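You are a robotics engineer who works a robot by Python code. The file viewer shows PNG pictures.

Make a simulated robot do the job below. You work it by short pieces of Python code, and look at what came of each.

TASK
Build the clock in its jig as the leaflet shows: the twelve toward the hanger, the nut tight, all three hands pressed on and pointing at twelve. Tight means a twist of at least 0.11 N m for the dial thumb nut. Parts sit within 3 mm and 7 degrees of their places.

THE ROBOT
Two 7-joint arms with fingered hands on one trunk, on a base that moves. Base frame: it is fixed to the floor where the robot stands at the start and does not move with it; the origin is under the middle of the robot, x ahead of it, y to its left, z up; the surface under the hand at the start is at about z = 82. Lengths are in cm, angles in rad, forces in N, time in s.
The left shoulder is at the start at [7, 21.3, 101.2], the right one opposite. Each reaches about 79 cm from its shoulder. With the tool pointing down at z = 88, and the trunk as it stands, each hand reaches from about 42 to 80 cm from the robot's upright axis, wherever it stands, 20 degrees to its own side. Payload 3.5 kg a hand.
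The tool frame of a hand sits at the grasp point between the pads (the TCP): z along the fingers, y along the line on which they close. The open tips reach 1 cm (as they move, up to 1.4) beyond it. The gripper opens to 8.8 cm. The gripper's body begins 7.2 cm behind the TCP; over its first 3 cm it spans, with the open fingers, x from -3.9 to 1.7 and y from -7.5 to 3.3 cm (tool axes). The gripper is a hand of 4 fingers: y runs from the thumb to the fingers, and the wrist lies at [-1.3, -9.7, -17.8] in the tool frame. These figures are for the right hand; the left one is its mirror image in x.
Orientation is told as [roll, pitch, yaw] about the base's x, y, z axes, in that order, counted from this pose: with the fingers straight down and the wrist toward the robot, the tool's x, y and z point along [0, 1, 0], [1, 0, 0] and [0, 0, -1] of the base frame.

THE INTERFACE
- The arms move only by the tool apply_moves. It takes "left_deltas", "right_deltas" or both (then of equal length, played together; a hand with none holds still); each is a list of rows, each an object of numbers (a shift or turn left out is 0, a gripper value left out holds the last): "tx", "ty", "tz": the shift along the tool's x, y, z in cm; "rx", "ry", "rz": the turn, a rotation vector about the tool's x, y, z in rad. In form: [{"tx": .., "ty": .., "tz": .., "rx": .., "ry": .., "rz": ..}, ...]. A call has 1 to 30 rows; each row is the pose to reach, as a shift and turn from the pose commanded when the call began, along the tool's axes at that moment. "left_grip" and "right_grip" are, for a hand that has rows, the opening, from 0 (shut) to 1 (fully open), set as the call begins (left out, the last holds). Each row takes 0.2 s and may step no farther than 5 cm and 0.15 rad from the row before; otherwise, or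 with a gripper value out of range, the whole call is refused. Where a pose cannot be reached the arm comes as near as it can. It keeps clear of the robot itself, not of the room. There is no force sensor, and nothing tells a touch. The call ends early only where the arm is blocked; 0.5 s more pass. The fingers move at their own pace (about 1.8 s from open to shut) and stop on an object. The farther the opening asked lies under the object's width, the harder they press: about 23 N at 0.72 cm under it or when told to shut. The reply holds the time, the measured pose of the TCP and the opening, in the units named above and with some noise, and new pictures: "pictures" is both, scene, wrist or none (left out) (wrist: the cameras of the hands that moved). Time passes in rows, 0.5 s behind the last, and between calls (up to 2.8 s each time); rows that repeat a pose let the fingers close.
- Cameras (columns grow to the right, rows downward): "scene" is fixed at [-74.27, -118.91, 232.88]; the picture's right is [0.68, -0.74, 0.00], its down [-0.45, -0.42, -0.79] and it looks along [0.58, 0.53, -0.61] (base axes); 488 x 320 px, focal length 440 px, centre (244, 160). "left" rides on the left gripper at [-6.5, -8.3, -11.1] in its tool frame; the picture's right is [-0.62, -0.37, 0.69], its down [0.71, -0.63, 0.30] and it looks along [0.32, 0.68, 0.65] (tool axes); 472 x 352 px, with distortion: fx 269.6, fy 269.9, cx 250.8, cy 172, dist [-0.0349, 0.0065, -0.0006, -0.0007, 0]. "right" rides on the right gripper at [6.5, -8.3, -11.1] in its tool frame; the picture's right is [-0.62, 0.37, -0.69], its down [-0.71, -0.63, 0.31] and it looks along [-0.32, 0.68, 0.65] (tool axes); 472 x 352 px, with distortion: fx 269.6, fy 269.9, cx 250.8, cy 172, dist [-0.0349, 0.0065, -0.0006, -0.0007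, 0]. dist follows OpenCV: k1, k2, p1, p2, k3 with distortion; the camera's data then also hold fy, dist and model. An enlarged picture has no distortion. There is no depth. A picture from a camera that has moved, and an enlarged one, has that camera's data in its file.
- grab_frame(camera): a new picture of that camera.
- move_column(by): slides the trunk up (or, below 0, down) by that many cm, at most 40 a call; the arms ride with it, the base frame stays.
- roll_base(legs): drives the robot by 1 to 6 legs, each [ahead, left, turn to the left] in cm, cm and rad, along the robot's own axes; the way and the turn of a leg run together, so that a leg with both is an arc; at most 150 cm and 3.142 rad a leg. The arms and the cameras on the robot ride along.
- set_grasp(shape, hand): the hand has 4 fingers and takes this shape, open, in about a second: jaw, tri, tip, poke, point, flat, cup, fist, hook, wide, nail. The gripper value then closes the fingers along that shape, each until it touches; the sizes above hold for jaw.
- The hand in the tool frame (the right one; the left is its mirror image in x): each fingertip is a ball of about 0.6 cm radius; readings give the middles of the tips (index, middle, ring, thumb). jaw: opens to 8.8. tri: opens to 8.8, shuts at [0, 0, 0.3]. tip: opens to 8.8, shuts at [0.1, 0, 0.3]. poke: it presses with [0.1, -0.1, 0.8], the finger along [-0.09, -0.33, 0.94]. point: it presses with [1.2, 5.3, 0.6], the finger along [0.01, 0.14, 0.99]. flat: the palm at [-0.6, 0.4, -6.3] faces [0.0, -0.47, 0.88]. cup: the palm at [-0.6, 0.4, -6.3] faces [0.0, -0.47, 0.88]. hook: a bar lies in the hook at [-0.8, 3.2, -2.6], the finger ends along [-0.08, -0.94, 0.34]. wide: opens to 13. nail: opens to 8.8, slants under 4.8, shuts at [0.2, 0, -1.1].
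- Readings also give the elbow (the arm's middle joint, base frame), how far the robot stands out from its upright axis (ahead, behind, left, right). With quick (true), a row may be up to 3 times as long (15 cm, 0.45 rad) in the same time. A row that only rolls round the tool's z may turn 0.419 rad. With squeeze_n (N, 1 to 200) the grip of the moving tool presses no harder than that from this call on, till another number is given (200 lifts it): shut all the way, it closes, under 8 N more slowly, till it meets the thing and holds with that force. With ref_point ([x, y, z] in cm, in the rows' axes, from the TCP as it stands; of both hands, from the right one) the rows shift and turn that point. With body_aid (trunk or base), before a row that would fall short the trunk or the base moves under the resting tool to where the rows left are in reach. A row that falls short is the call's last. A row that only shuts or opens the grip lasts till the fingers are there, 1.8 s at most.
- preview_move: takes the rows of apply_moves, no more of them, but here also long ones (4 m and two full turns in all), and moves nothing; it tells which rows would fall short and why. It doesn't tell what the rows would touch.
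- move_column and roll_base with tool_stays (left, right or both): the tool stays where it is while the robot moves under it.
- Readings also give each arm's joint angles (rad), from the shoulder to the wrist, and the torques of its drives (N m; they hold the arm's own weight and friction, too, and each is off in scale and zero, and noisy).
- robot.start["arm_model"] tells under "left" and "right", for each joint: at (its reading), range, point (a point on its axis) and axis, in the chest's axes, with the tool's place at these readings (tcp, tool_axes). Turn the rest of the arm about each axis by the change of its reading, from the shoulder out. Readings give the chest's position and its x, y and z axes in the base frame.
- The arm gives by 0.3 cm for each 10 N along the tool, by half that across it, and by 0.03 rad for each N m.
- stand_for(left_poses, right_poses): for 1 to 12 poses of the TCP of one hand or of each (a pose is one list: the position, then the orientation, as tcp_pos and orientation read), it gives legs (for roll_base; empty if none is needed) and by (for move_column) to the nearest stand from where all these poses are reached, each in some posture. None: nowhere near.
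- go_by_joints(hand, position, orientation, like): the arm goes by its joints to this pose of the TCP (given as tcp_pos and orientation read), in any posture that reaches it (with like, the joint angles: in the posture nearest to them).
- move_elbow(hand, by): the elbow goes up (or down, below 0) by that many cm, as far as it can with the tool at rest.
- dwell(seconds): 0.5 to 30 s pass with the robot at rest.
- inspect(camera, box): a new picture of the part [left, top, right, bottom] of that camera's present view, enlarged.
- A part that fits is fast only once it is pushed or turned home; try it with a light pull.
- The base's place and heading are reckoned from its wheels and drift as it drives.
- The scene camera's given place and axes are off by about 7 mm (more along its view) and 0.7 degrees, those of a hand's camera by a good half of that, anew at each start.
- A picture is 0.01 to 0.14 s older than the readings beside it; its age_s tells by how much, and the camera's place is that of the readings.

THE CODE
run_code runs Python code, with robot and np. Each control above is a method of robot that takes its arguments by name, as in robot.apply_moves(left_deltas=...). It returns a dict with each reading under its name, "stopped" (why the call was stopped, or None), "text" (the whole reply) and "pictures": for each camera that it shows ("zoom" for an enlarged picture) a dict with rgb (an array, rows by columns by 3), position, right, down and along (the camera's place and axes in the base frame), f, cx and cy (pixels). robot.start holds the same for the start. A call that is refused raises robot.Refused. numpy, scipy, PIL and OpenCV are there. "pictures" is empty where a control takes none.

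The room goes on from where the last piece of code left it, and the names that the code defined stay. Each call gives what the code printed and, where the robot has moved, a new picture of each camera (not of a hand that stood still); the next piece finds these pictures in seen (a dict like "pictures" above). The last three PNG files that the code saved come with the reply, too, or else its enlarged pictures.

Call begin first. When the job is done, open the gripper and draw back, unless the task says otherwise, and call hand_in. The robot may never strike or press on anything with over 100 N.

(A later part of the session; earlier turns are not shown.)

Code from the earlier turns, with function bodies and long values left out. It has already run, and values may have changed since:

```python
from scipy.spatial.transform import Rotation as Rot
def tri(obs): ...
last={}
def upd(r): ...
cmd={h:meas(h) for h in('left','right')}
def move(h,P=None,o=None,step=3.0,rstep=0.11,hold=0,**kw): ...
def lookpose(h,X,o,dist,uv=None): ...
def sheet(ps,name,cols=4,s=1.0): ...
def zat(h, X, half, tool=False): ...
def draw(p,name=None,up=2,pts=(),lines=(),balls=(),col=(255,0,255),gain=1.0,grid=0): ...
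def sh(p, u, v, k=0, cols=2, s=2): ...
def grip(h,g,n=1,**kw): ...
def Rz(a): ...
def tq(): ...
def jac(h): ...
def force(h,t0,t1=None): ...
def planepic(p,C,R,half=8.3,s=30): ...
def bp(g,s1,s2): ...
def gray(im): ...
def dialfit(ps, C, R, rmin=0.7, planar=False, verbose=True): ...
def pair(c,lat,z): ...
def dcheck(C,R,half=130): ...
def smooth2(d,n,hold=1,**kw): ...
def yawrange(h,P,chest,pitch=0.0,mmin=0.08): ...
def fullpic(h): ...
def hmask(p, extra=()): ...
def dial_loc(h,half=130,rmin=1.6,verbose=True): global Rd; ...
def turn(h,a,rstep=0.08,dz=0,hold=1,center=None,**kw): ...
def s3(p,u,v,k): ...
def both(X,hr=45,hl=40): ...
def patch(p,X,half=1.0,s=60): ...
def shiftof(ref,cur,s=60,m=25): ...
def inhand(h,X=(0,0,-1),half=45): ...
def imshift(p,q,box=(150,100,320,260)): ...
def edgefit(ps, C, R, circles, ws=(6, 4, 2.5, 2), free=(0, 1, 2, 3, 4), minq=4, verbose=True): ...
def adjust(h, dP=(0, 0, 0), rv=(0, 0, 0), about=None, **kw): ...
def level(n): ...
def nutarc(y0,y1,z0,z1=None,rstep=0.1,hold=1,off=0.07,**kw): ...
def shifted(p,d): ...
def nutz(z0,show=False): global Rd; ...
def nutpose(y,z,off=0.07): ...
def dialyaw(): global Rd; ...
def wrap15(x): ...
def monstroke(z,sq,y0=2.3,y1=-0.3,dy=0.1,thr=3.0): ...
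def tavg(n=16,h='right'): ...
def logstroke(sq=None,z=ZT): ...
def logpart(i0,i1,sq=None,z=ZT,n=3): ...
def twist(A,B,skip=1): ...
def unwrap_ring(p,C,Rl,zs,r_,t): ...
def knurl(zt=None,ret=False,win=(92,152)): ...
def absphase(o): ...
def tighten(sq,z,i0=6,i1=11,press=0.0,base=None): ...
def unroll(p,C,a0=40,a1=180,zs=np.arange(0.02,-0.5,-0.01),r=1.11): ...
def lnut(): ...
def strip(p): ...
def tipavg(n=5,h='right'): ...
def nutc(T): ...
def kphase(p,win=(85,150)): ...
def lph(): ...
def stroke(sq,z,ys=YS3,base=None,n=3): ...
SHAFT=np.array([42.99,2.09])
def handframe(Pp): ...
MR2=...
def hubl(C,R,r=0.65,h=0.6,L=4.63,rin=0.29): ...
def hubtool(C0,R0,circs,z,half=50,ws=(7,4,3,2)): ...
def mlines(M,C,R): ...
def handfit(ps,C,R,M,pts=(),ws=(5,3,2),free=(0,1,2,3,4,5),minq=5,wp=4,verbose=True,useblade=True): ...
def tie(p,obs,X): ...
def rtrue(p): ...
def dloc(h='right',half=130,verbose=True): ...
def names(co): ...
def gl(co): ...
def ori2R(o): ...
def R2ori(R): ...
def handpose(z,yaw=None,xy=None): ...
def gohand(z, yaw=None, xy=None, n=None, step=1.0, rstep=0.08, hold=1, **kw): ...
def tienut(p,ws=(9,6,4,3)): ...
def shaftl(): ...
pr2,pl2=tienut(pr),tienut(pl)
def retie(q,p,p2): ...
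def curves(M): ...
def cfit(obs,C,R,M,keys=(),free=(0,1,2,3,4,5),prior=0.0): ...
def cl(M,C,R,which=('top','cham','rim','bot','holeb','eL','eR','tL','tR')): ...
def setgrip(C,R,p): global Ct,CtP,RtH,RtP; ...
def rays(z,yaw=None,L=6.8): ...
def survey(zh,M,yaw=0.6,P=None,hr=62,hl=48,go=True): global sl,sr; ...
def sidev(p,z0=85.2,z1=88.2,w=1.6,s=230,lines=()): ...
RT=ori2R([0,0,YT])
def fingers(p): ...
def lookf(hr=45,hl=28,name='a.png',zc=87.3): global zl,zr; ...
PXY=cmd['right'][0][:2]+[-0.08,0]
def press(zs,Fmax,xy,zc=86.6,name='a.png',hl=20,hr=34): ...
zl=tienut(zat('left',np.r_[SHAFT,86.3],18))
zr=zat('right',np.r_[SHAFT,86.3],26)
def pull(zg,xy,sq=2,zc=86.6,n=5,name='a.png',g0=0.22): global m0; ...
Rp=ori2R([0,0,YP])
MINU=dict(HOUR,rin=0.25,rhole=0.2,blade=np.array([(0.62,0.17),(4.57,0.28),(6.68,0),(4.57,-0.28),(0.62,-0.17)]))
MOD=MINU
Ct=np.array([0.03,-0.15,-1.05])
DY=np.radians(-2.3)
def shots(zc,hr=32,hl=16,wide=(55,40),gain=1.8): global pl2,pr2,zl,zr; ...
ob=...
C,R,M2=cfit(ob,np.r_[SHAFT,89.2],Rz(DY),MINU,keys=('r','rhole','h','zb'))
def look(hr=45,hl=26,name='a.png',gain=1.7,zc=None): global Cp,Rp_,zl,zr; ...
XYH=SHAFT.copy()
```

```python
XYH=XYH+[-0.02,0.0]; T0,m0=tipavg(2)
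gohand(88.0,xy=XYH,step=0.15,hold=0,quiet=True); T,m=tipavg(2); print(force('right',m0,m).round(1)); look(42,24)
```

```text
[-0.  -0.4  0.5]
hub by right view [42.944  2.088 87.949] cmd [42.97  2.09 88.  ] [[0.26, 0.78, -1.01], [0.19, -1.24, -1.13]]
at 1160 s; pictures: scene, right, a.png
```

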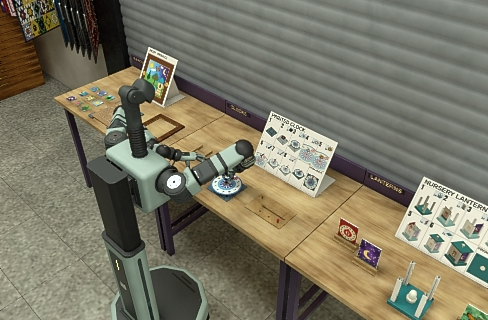

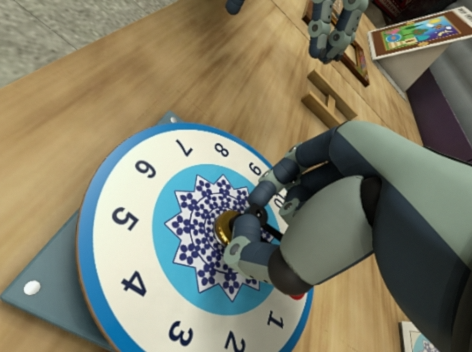

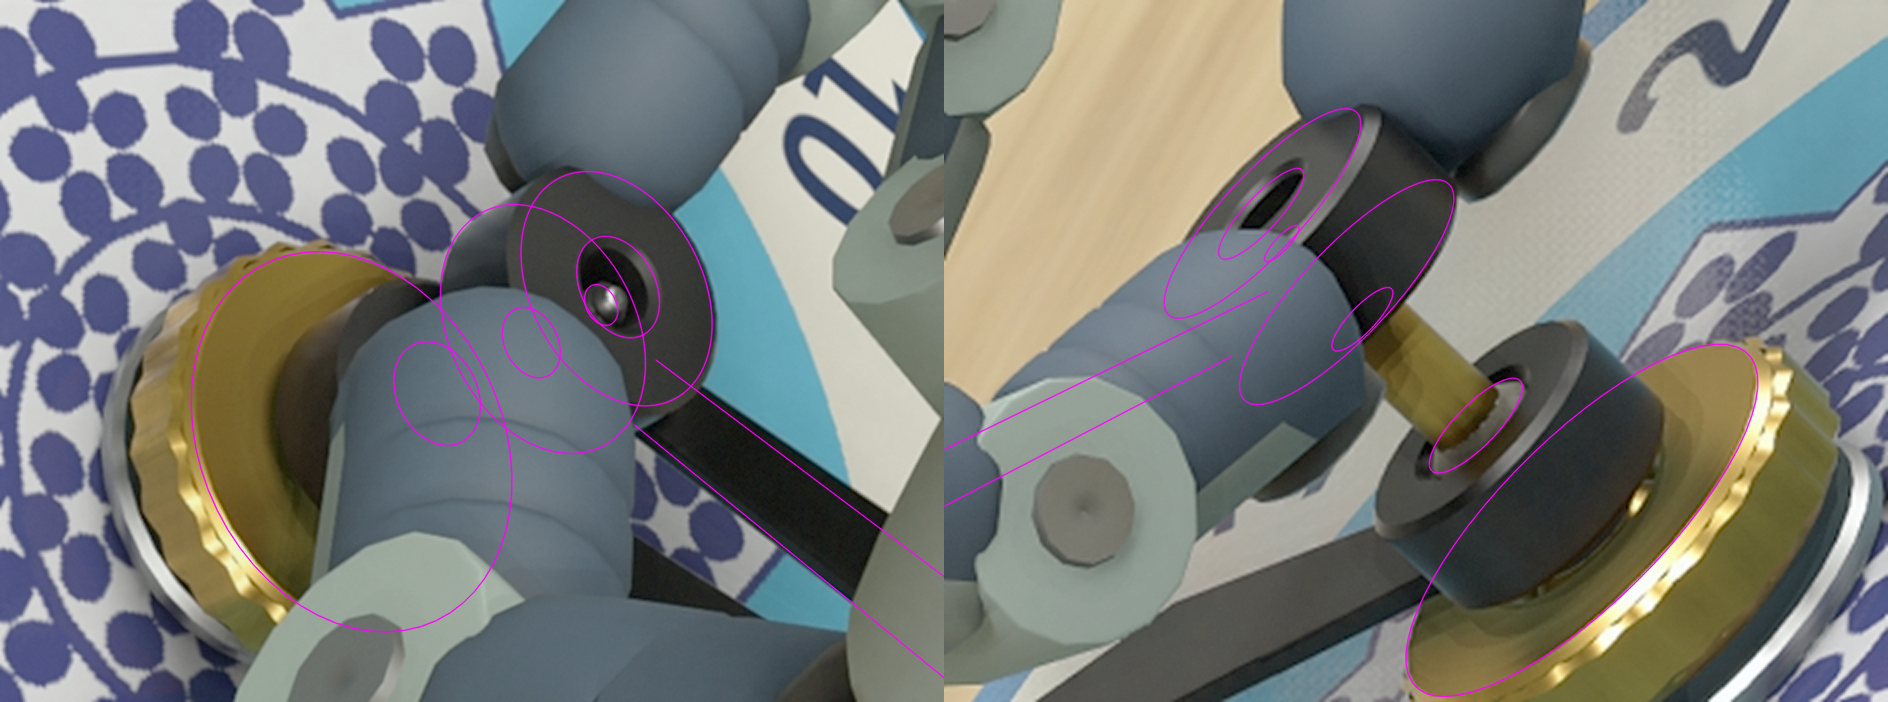

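```python
XYH=XYH+[0.04,0.0]
for i,z in enumerate((87.88,87.76,87.64,87.52)):
    gohand(z,xy=XYH,step=0.12,hold=0,quiet=True); T,m=tipavg(2); F=force('right',m0,m); print(z,F.round(1))
    if i in(1,3) or abs(F[2])>1.5: look(42,24,name='aabb'[i]+'.png')
    if abs(F[2])>1.5: break
```

```text
87.88 [-0.  -0.2  0.2]
87.76 [-0.1 -0.2  0.1]
hub by right view [42.957  2.081 87.79 ] cmd [43.01  2.09 87.76] [[0.26, 0.78, -1.01], [0.19, -1.24, -1.13]]
87.64 [-0.2 -0.3  0.3]
87.52 [-0.3 -0.1  0.2]
hub by right view [42.955  2.122 87.566] cmd [43.01  2.09 87.52] [[0.26, 0.78, -1.01], [0.18, -1.31, -1.13]]
at 1167 s; pictures: scene, right, a.png, b.png
```

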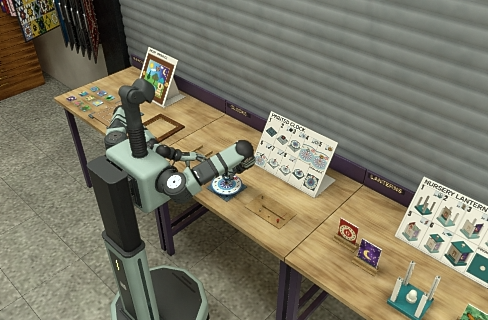

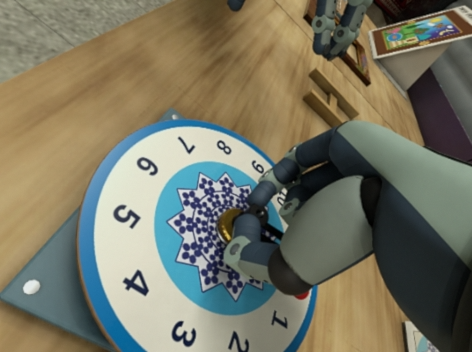

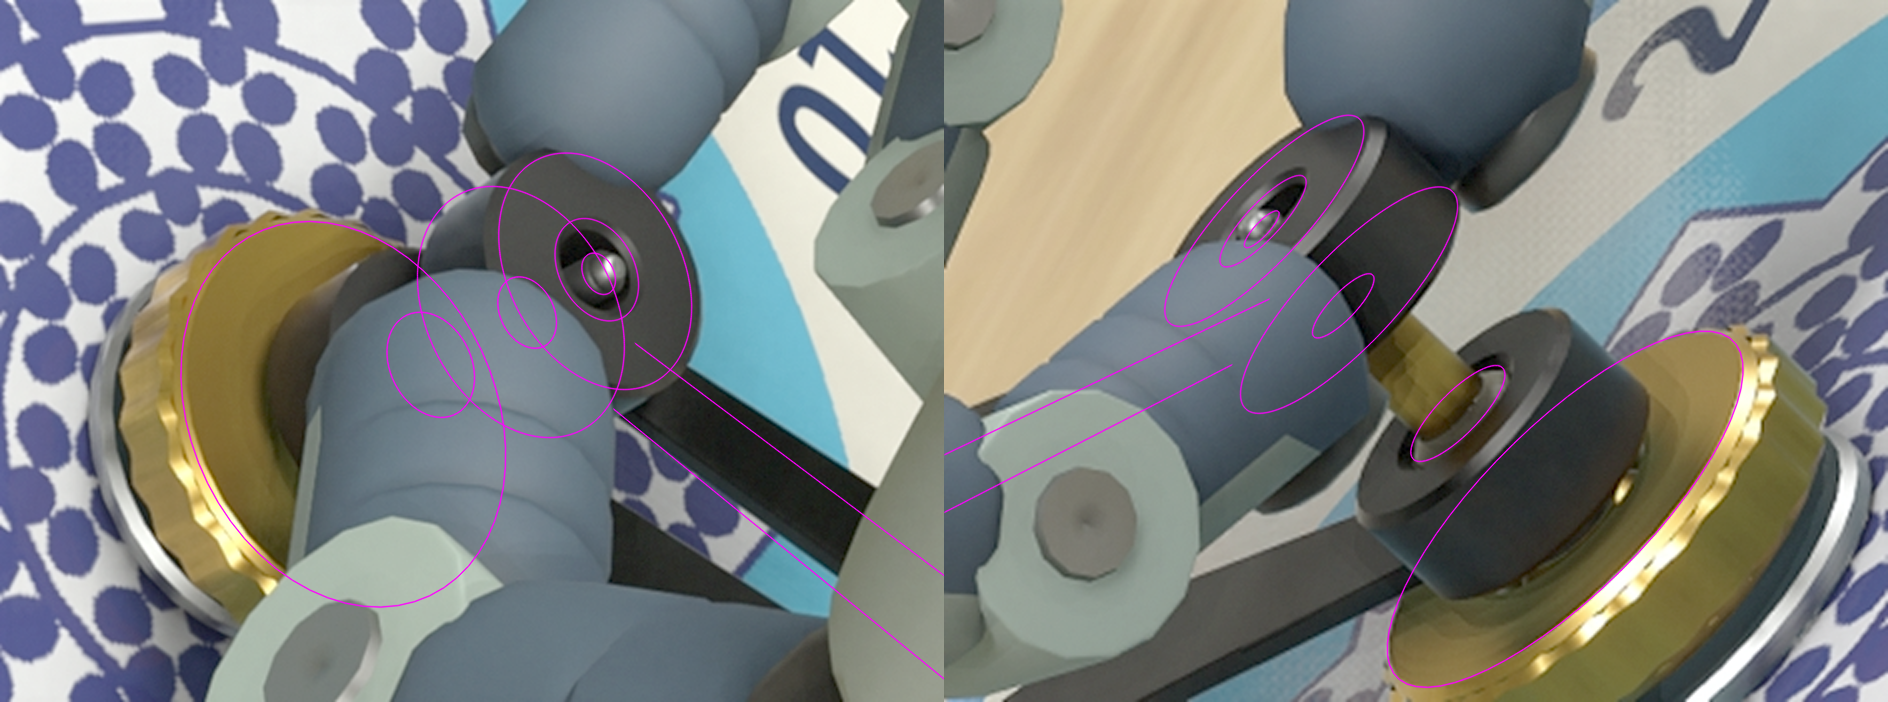

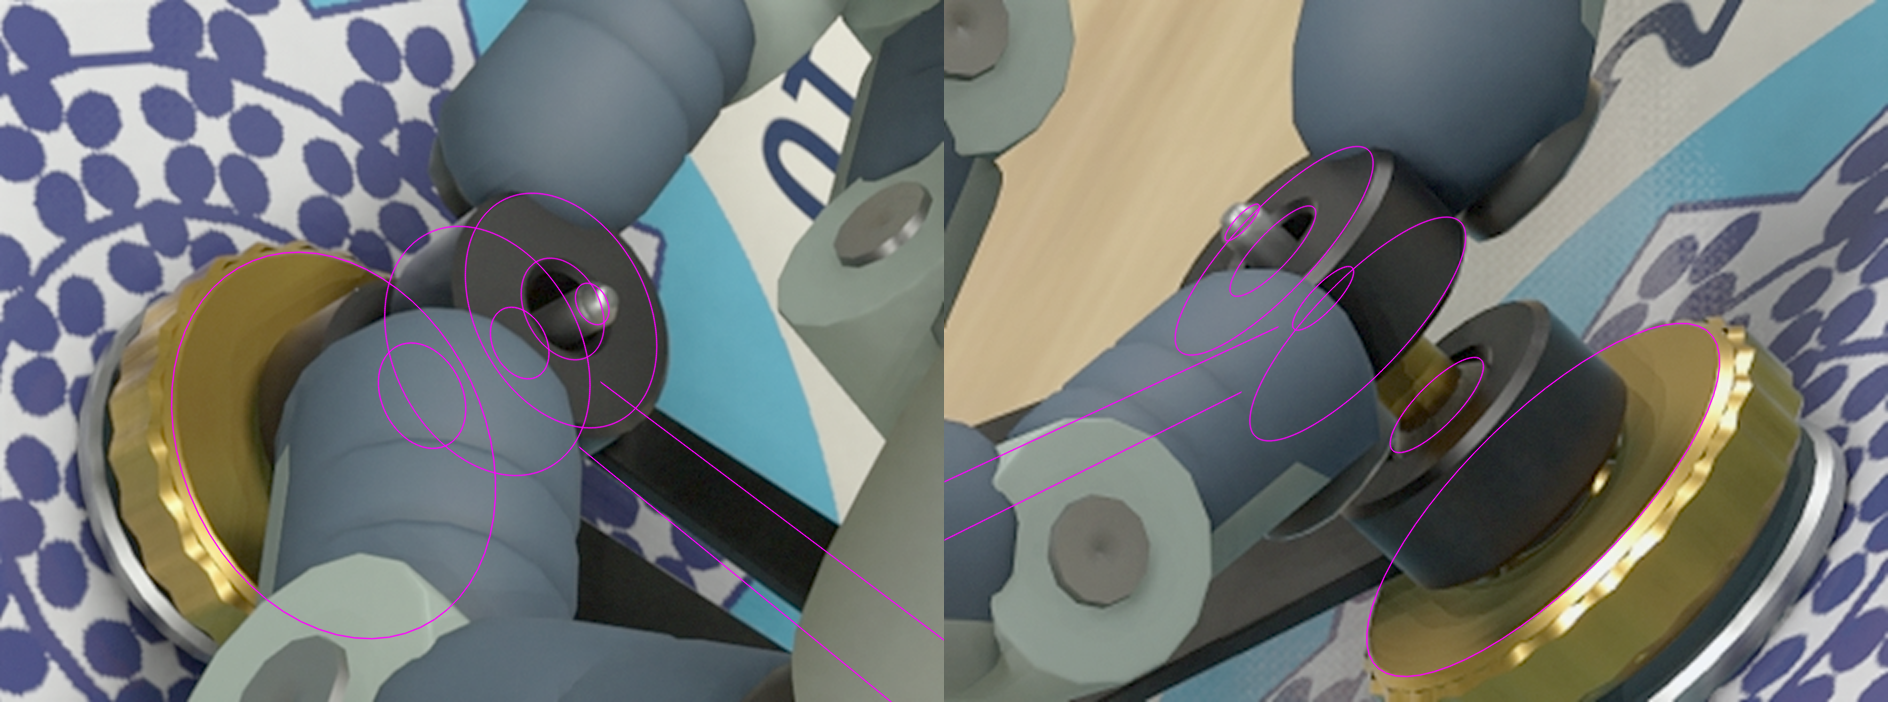

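```python
gohand(87.4,xy=XYH+[0.01,-0.02],step=0.12,hold=0,quiet=True); T,m=tipavg(2); print(force('right',m0,m).round(1))
P_,eu,q=dloc(); wr=zat('right',np.r_[SHAFT+[1.0,0],87],55); wr=shifted(wr,P_-wr['tool'][0]); wl=tienut(zat('left',np.r_[SHAFT+[2.8,0],86.8],50))
sheet([draw(p,up=2,gain=1.6,lines=cl(MOD,np.r_[SHAFT,87.42],Rz(DY),('top','eL','eR','tL','tR'))) for p in(wr,wl)],'a.png',cols=2)
```

```text
[ 0.2 -0.6  0. ]
true [42.782  2.368 86.327] true-read [-0.138 -0.09   0.008] true-cmd [-0.016  0.145 -0.029] dial rpy [-0.3   0.18 -2.6 ] corr 0.87
at 1169 s; pictures: scene, a.png
```

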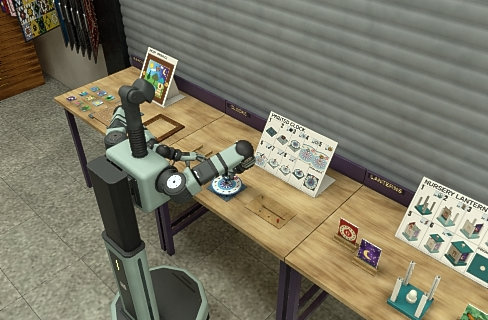

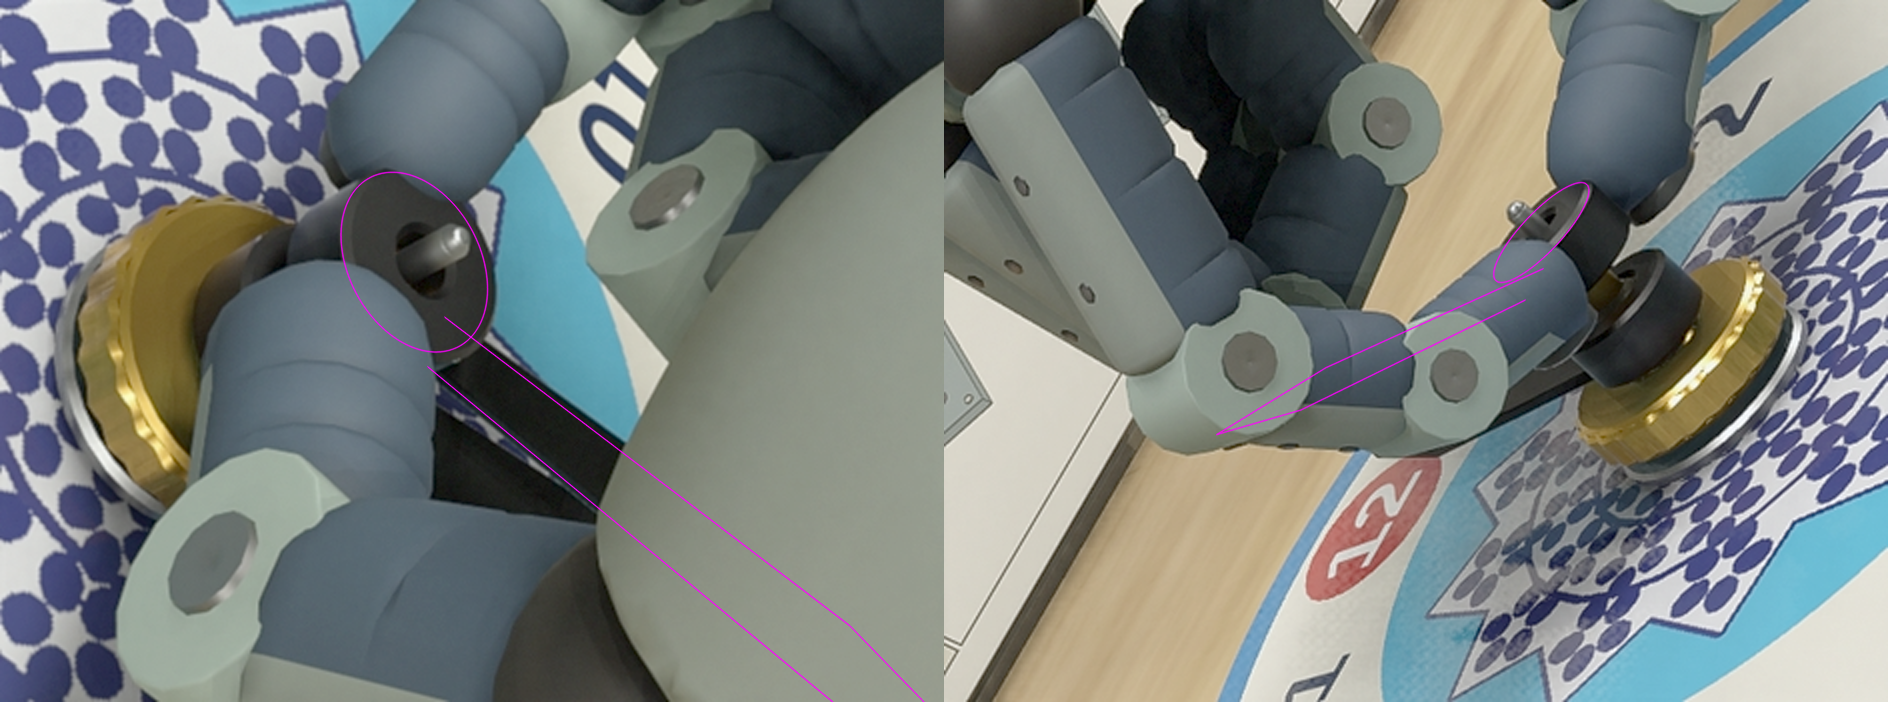

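```python
gohand(87.3,xy=XYH+[0.01,-0.02],step=0.12,hold=0,quiet=True); T,m=tipavg(2); print(force('right',m0,m).round(1))
grip('right',0.27,4)
move('right',cmd['right'][0]+[0,0,1.0],step=0.4,quiet=True); move('right',cmd['right'][0]+[0,0,4.0],step=1.2,quiet=True)
def survey(zh,M,yaw=0.6,hr=75,hl=54,go=True):
    global sr,sl
    if go: move('right',lookpose('right',np.r_[SHAFT+[2.5,0],86.5],[0,0,yaw],22,uv=(150,120)),[0,0,yaw],step=2,rstep=0.1,hold=2,quiet=True); upd(robot.dwell(seconds=0.5))
    P_,eu,q=dloc(); sr=zat('right',np.r_[SHAFT+[3.2,0],86.6],hr); sr=shifted(sr,P_-sr['tool'][0]); sl=tienut(zat('left',np.r_[SHAFT+[2.7,0],86.8],hl))
    sheet([draw(p,up=2,gain=1.3,lines=cl(M,np.r_[SHAFT,zh],Rz(np.radians(eu[2])),('top','eL','eR','tL','tR'))) for p in(sr,sl)],'a.png',cols=2)
survey(87.1,MINU)
```

```text
[ 0.3 -0.6  0.2]
true [45.45  -6.905 92.534] true-read [-0.    -0.016  0.066] true-cmd [-0.05   0.088 -0.035] dial rpy [-0.06  0.15 -2.67] corr 0.91
at 1177 s; pictures: scene, right, a.png
```

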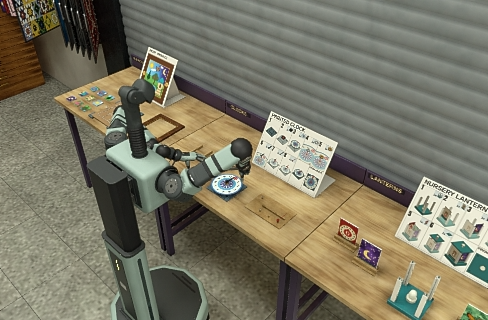

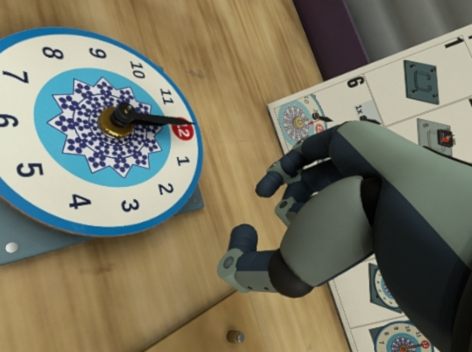

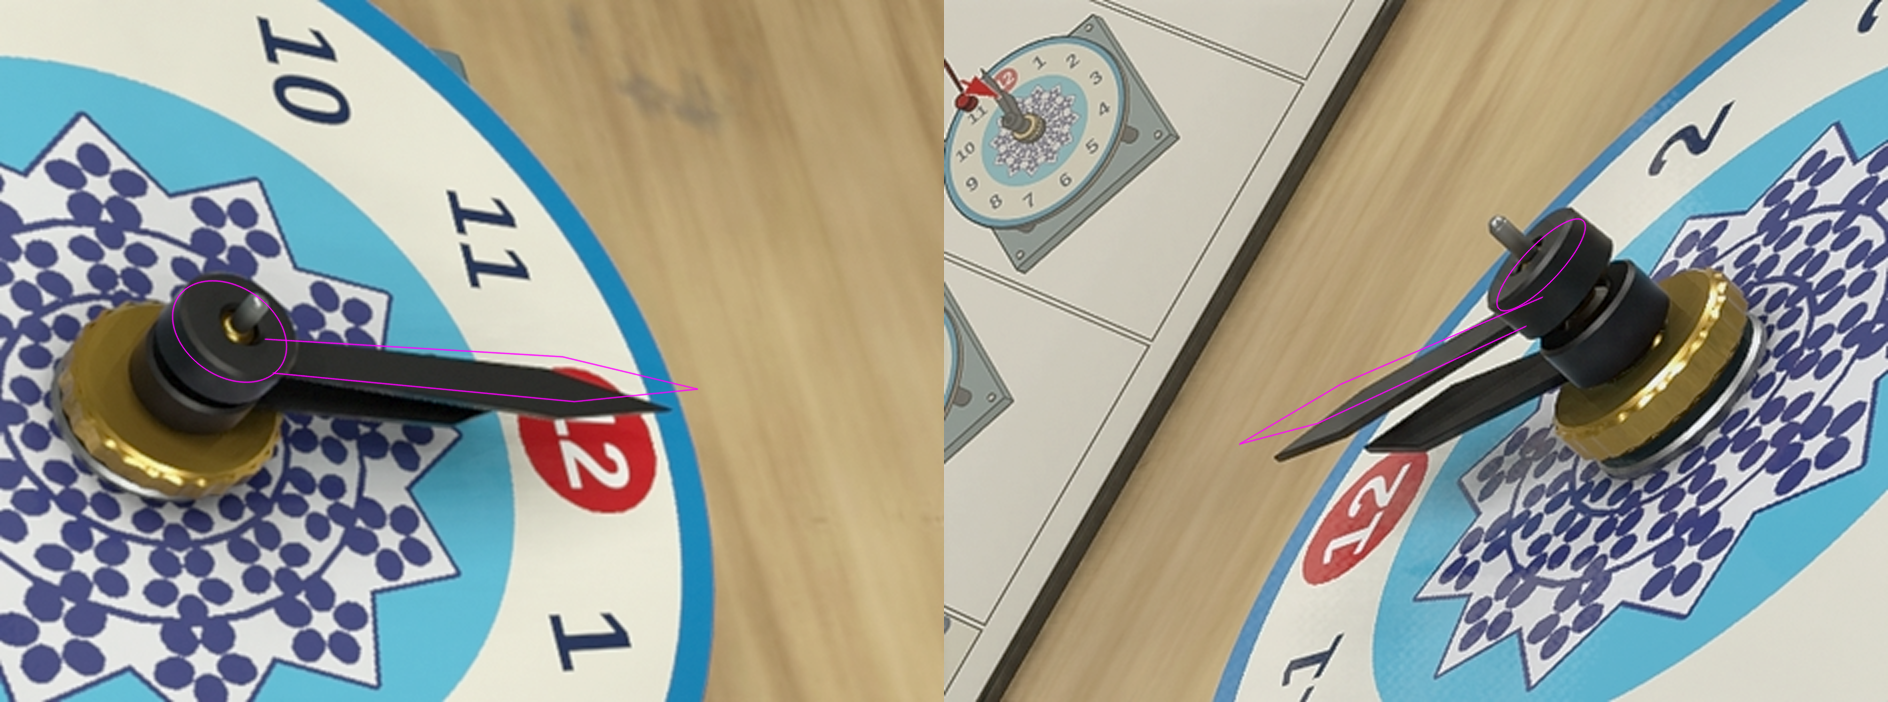

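```python
X,e=tri([sh(sr,671,409,0),sh(sl,1276,458,1)]); print('minute tip',X,e,np.degrees(np.arctan2(*(X[:2]-SHAFT)[::-1])))
upd(robot.set_grasp(shape='tip',hand='right'))
move('right',np.r_[PXY,91.5],RT,grip=0.04,squeeze_n=5,hold=6,quiet=True); upd(robot.dwell(seconds=1.0))
move('right',np.r_[PXY,89.1],step=0.8,hold=2); upd(robot.dwell(seconds=0.5)); lookf(zc=87.6)
```

```text
minute tip [49.51   1.686 86.101] [0.012, 0.012] -3.5458520464726404
right at [43.03, 2.11, 88.92] [0.002, -0.003, 1.513] open 4.6 err [ 0.085  0.027 -0.18 ] [ 0.003  0.002 -0.007]
true [42.948  2.166 89.029] true-read [-0.    -0.003  0.081] true-cmd [ 0.004  0.083 -0.071] dial rpy [-0.16  0.18 -2.67] corr 0.96
tips [43.174  6.12  88.796] [42.904  1.227 88.727] mid [43.039  3.674 88.762]
at 1187 s; pictures: scene, right, a.png
```

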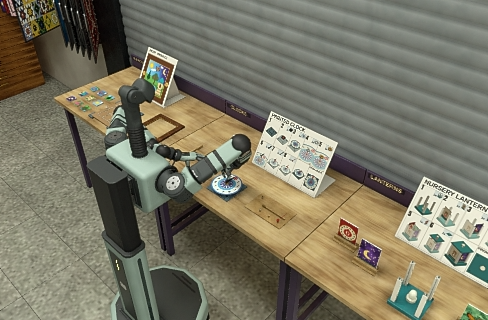

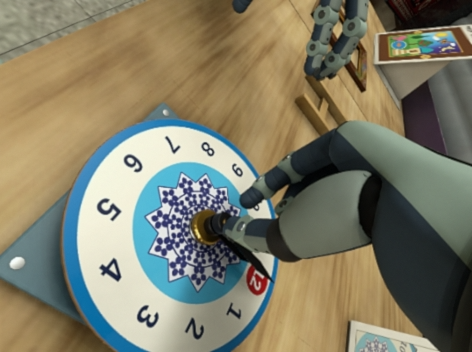

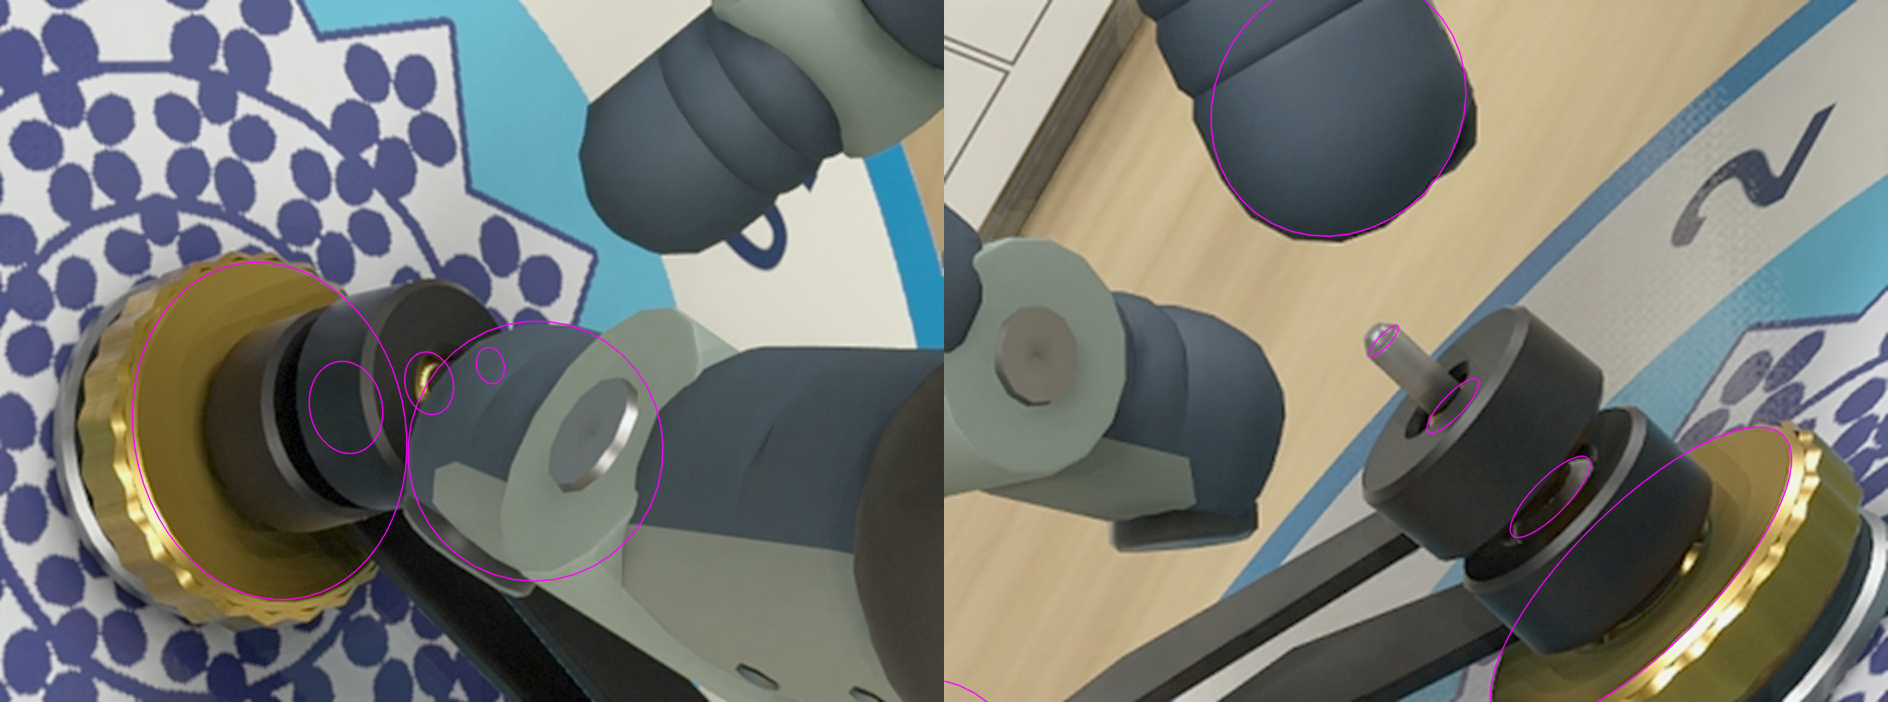

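```python
for i in range(3):
    r=upd(robot.dwell(seconds=1)); print(last['right_fingertips'],last['right_opening'])
print(r['text'][:1200])
lookf(zc=87.6,hr=60,hl=36)
```

```text
[[0.14, 0.81, 0.42], [-0.66, -0.27, -3.88], [-2.15, -0.63, -4.73], [0.0, -0.98, 0.19]] 0.35
[[0.14, 0.81, 0.42], [-0.66, -0.27, -3.88], [-2.15, -0.63, -4.73], [0.0, -0.98, 0.19]] 0.35
[[0.14, 0.81, 0.42], [-0.66, -0.27, -3.88], [-2.15, -0.63, -4.73], [0.0, -0.98, 0.19]] 0.35
time_s: 1189.7
left_tcp_pos: [37.54, 17.16, 90.44]
left_orientation: [-0.001, -0.449, -0.619]
left_opening: 8.8
left_shape: jaw
left_fingertips: [[-0.51, 4.9, 0.15], [0.86, 5.03, 0.3], [2.35, 5.11, -0.02], [-0.01, -5.03, 0.09]]
left_joint angles: [1.557, 0.969, 0.866, 2.433, -0.356, 0.812, -1.857]
left_joint torques: [5.78, 0.72, 4.32, 2.18, -1.15, -0.15, 0.14]
left_elbow: [21.26, 54.41, 114.0]
right_tcp_pos: [43.03, 2.11, 88.92]
right_orientation: [0.002, -0.003, 1.513]
right_opening: 0.35
right_shape: tip
right_fingertips: [[0.14, 0.81, 0.42], [-0.66, -0.27, -3.88], [-2.15, -0.63, -4.73], [0.0, -0.98, 0.19]]
right_joint angles: [2.124, 0.372, 0.428, 1.792, -0.101, -0.396, -1.543]
right_joint torques: [10.4, -0.7, 4.34, -2.65, -0.86, -0.01, 0.02]
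right_elbow: [28.62, -20.81, 128.5]
trunk travel left (down, up): [-72.5, 11.5]
robot x, y, heading: [-3.71, 9.6, 0.008]
stands out: [51.3, 26.5, 51.6, 37.9]
chest position: [-3.58, 9.78, 116.11]
chest axes: [[1.0, 0.0068, -0.0031], [-0.0068, 1.0, -0.0004], [0.0031, 0.0004, 1.0]]
true [42.944  2.168 89.028] true-read [-0.004 -0.001  0.086] true-cmd [-0.001  0.084 -0.072] dial rpy [-0.17  0.24 -2.68] corr 0.97
tips [42.849  2.985 88.61 ] [42.887  1.19  88.836] mid [42.868  2.087 88.723]
at 1190 s; pictures: scene, right, a.png
```

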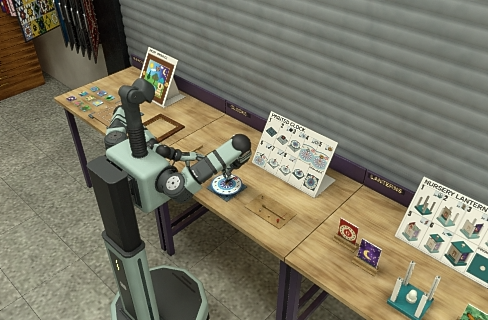

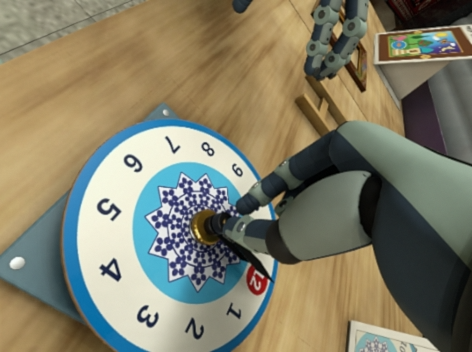

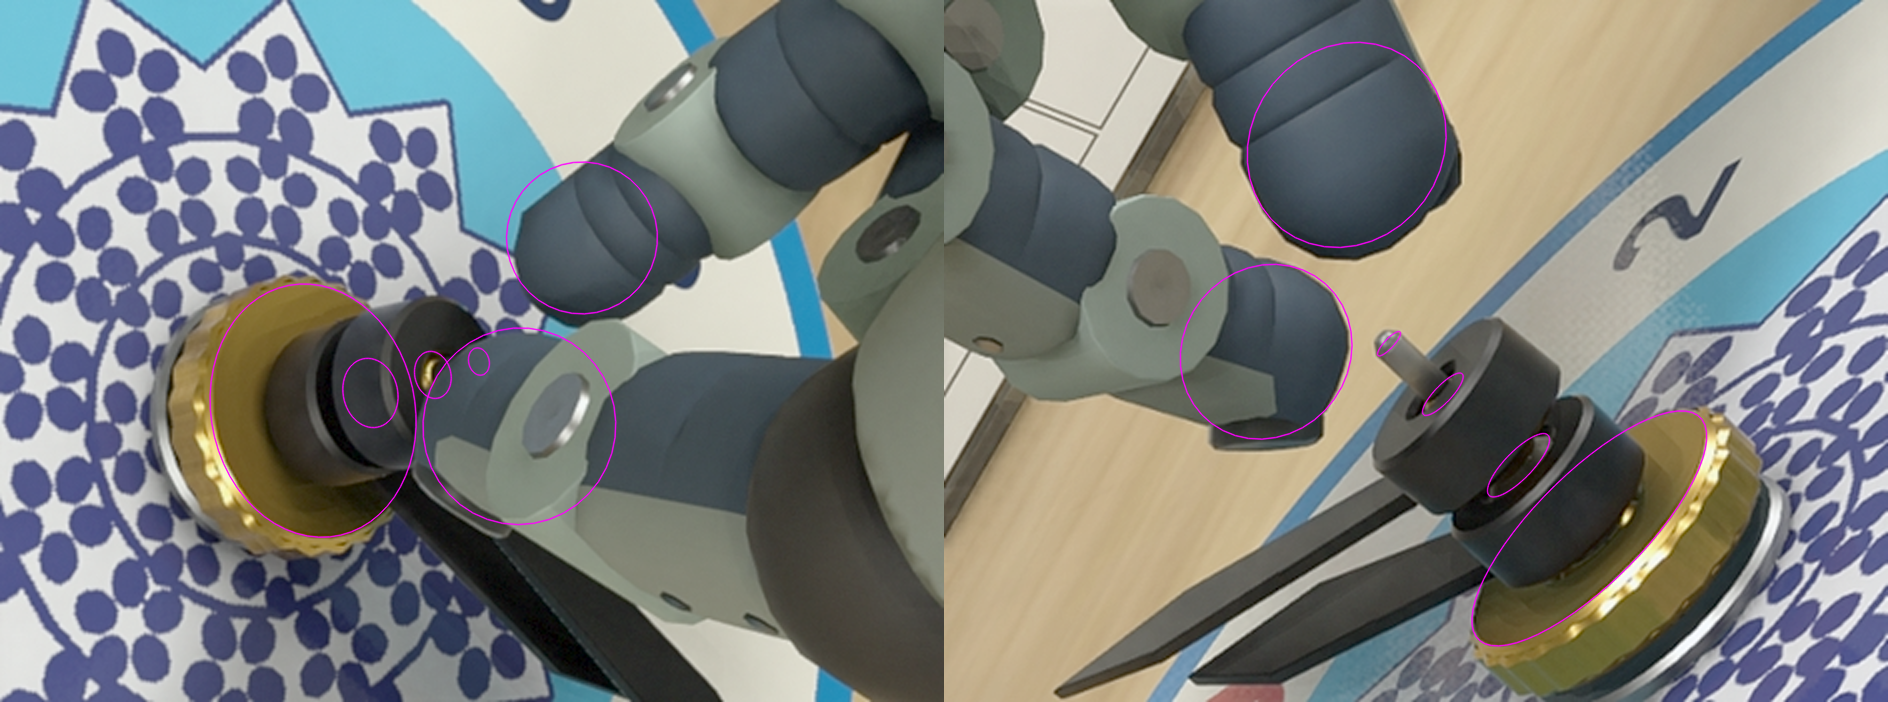

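```python
PXY2=PXY+[0.08,-0.04]
move('right',np.r_[PXY2,88.55],step=0.3,quiet=True); T0,m0=tipavg(3); print(T0[[0,3]].round(2).tolist())
press(np.arange(88.4,87.45,-0.11),6.5,PXY2,zc=87.0,hl=22,hr=36)
```

```text
[[0.14, 0.81, 0.42], [0.0, -0.98, 0.19]]
88.4 read [43.03  2.01 88.09] F [ 0.  -0.1  0.1] [[0.14, 0.81, 0.42], [0.0, -0.98, 0.19]]
88.29 read [42.93  2.11 88.06] F [ 0.   0.1 -0.2] [[0.14, 0.81, 0.42], [0.0, -0.98, 0.19]]
88.18 read [43.01  2.15 88.09] F [-0.  0. -0.] [[0.14, 0.81, 0.42], [0.0, -0.98, 0.19]]
88.07 read [43.11  2.21 87.91] F [ 0.1 -0.  -0.9] [[0.14, 0.75, 0.38], [0.0, -0.98, 0.19]]
87.96 read [43.03  2.13 88.02] F [ 0.5  0.2 -2.3] [[0.1, 0.56, 0.24], [0.02, -0.64, 0.24]]
87.85 read [43.03  2.15 88.05] F [ 1.1  0.3 -4.7] [[0.11, 0.58, 0.31], [0.03, -0.71, 0.23]]
87.74 read [43.05  2.13 88.03] F [ 1.5  0.6 -7.5] [[0.18, 0.54, 0.28], [-0.01, -0.66, 0.23]]
at 1203 s; pictures: scene, right, a.png
```

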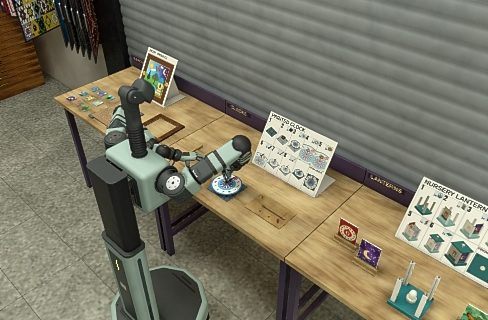

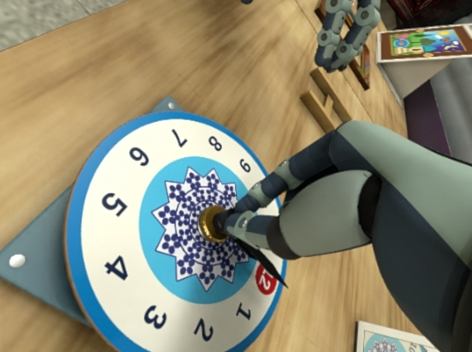

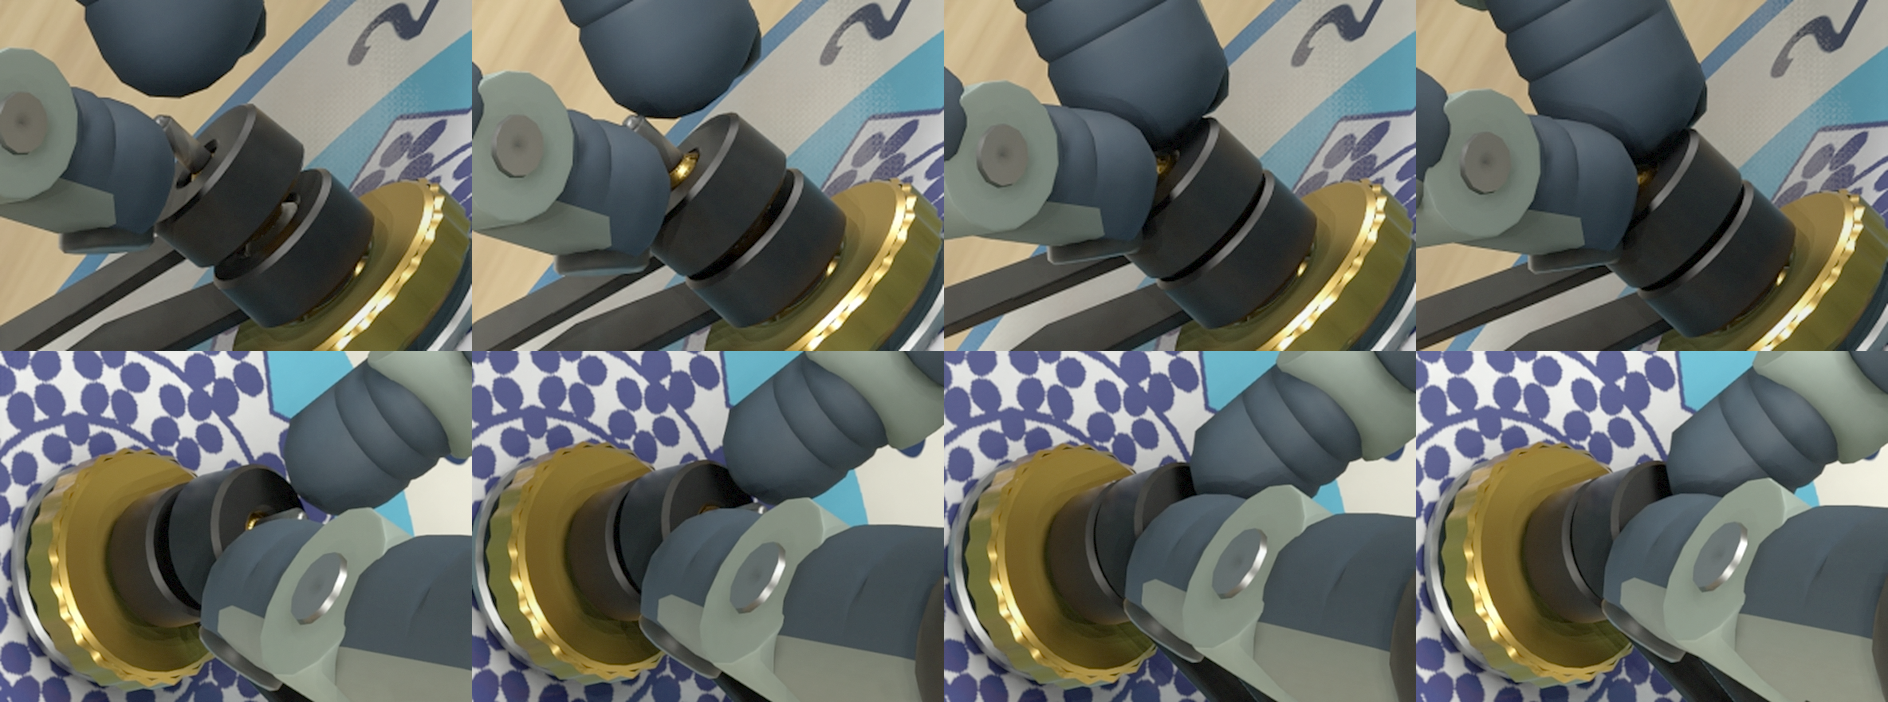

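```python
press([87.63,87.52],11,PXY2,zc=87.0,hl=22,hr=36,name='b.png')
move('right',np.r_[PXY2,87.95],step=0.15,quiet=True,tol=1.2); grip('right',0.15,3); move('right',np.r_[PXY2,91],step=0.6,quiet=True)
survey(87.15,MINU)
zl=tienut(zat('left',np.r_[SHAFT,86.7],20)); zr=zat('right',np.r_[SHAFT,86.7],26)
sheet([draw(zr,up=2,gain=1.7),draw(zl,up=2,gain=1.7)],'c.png',cols=2)
```

```text
87.63 read [43.05  2.16 88.  ] F [ 0.  -0.2 -8. ] [[0.17, 0.51, 0.21], [0.02, -0.68, 0.18]]
87.52 read [43.14  2.1  87.98] F [ -0.    0.5 -10.2] [[0.15, 0.52, 0.28], [0.01, -0.72, 0.14]]
true [45.41  -6.957 92.481] true-read [-0.079 -0.03  -0.074] true-cmd [-0.089  0.036 -0.087] dial rpy [-0.01  0.13 -2.72] corr 0.91
at 1214 s; pictures: scene, right, b.png, a.png, c.png
```

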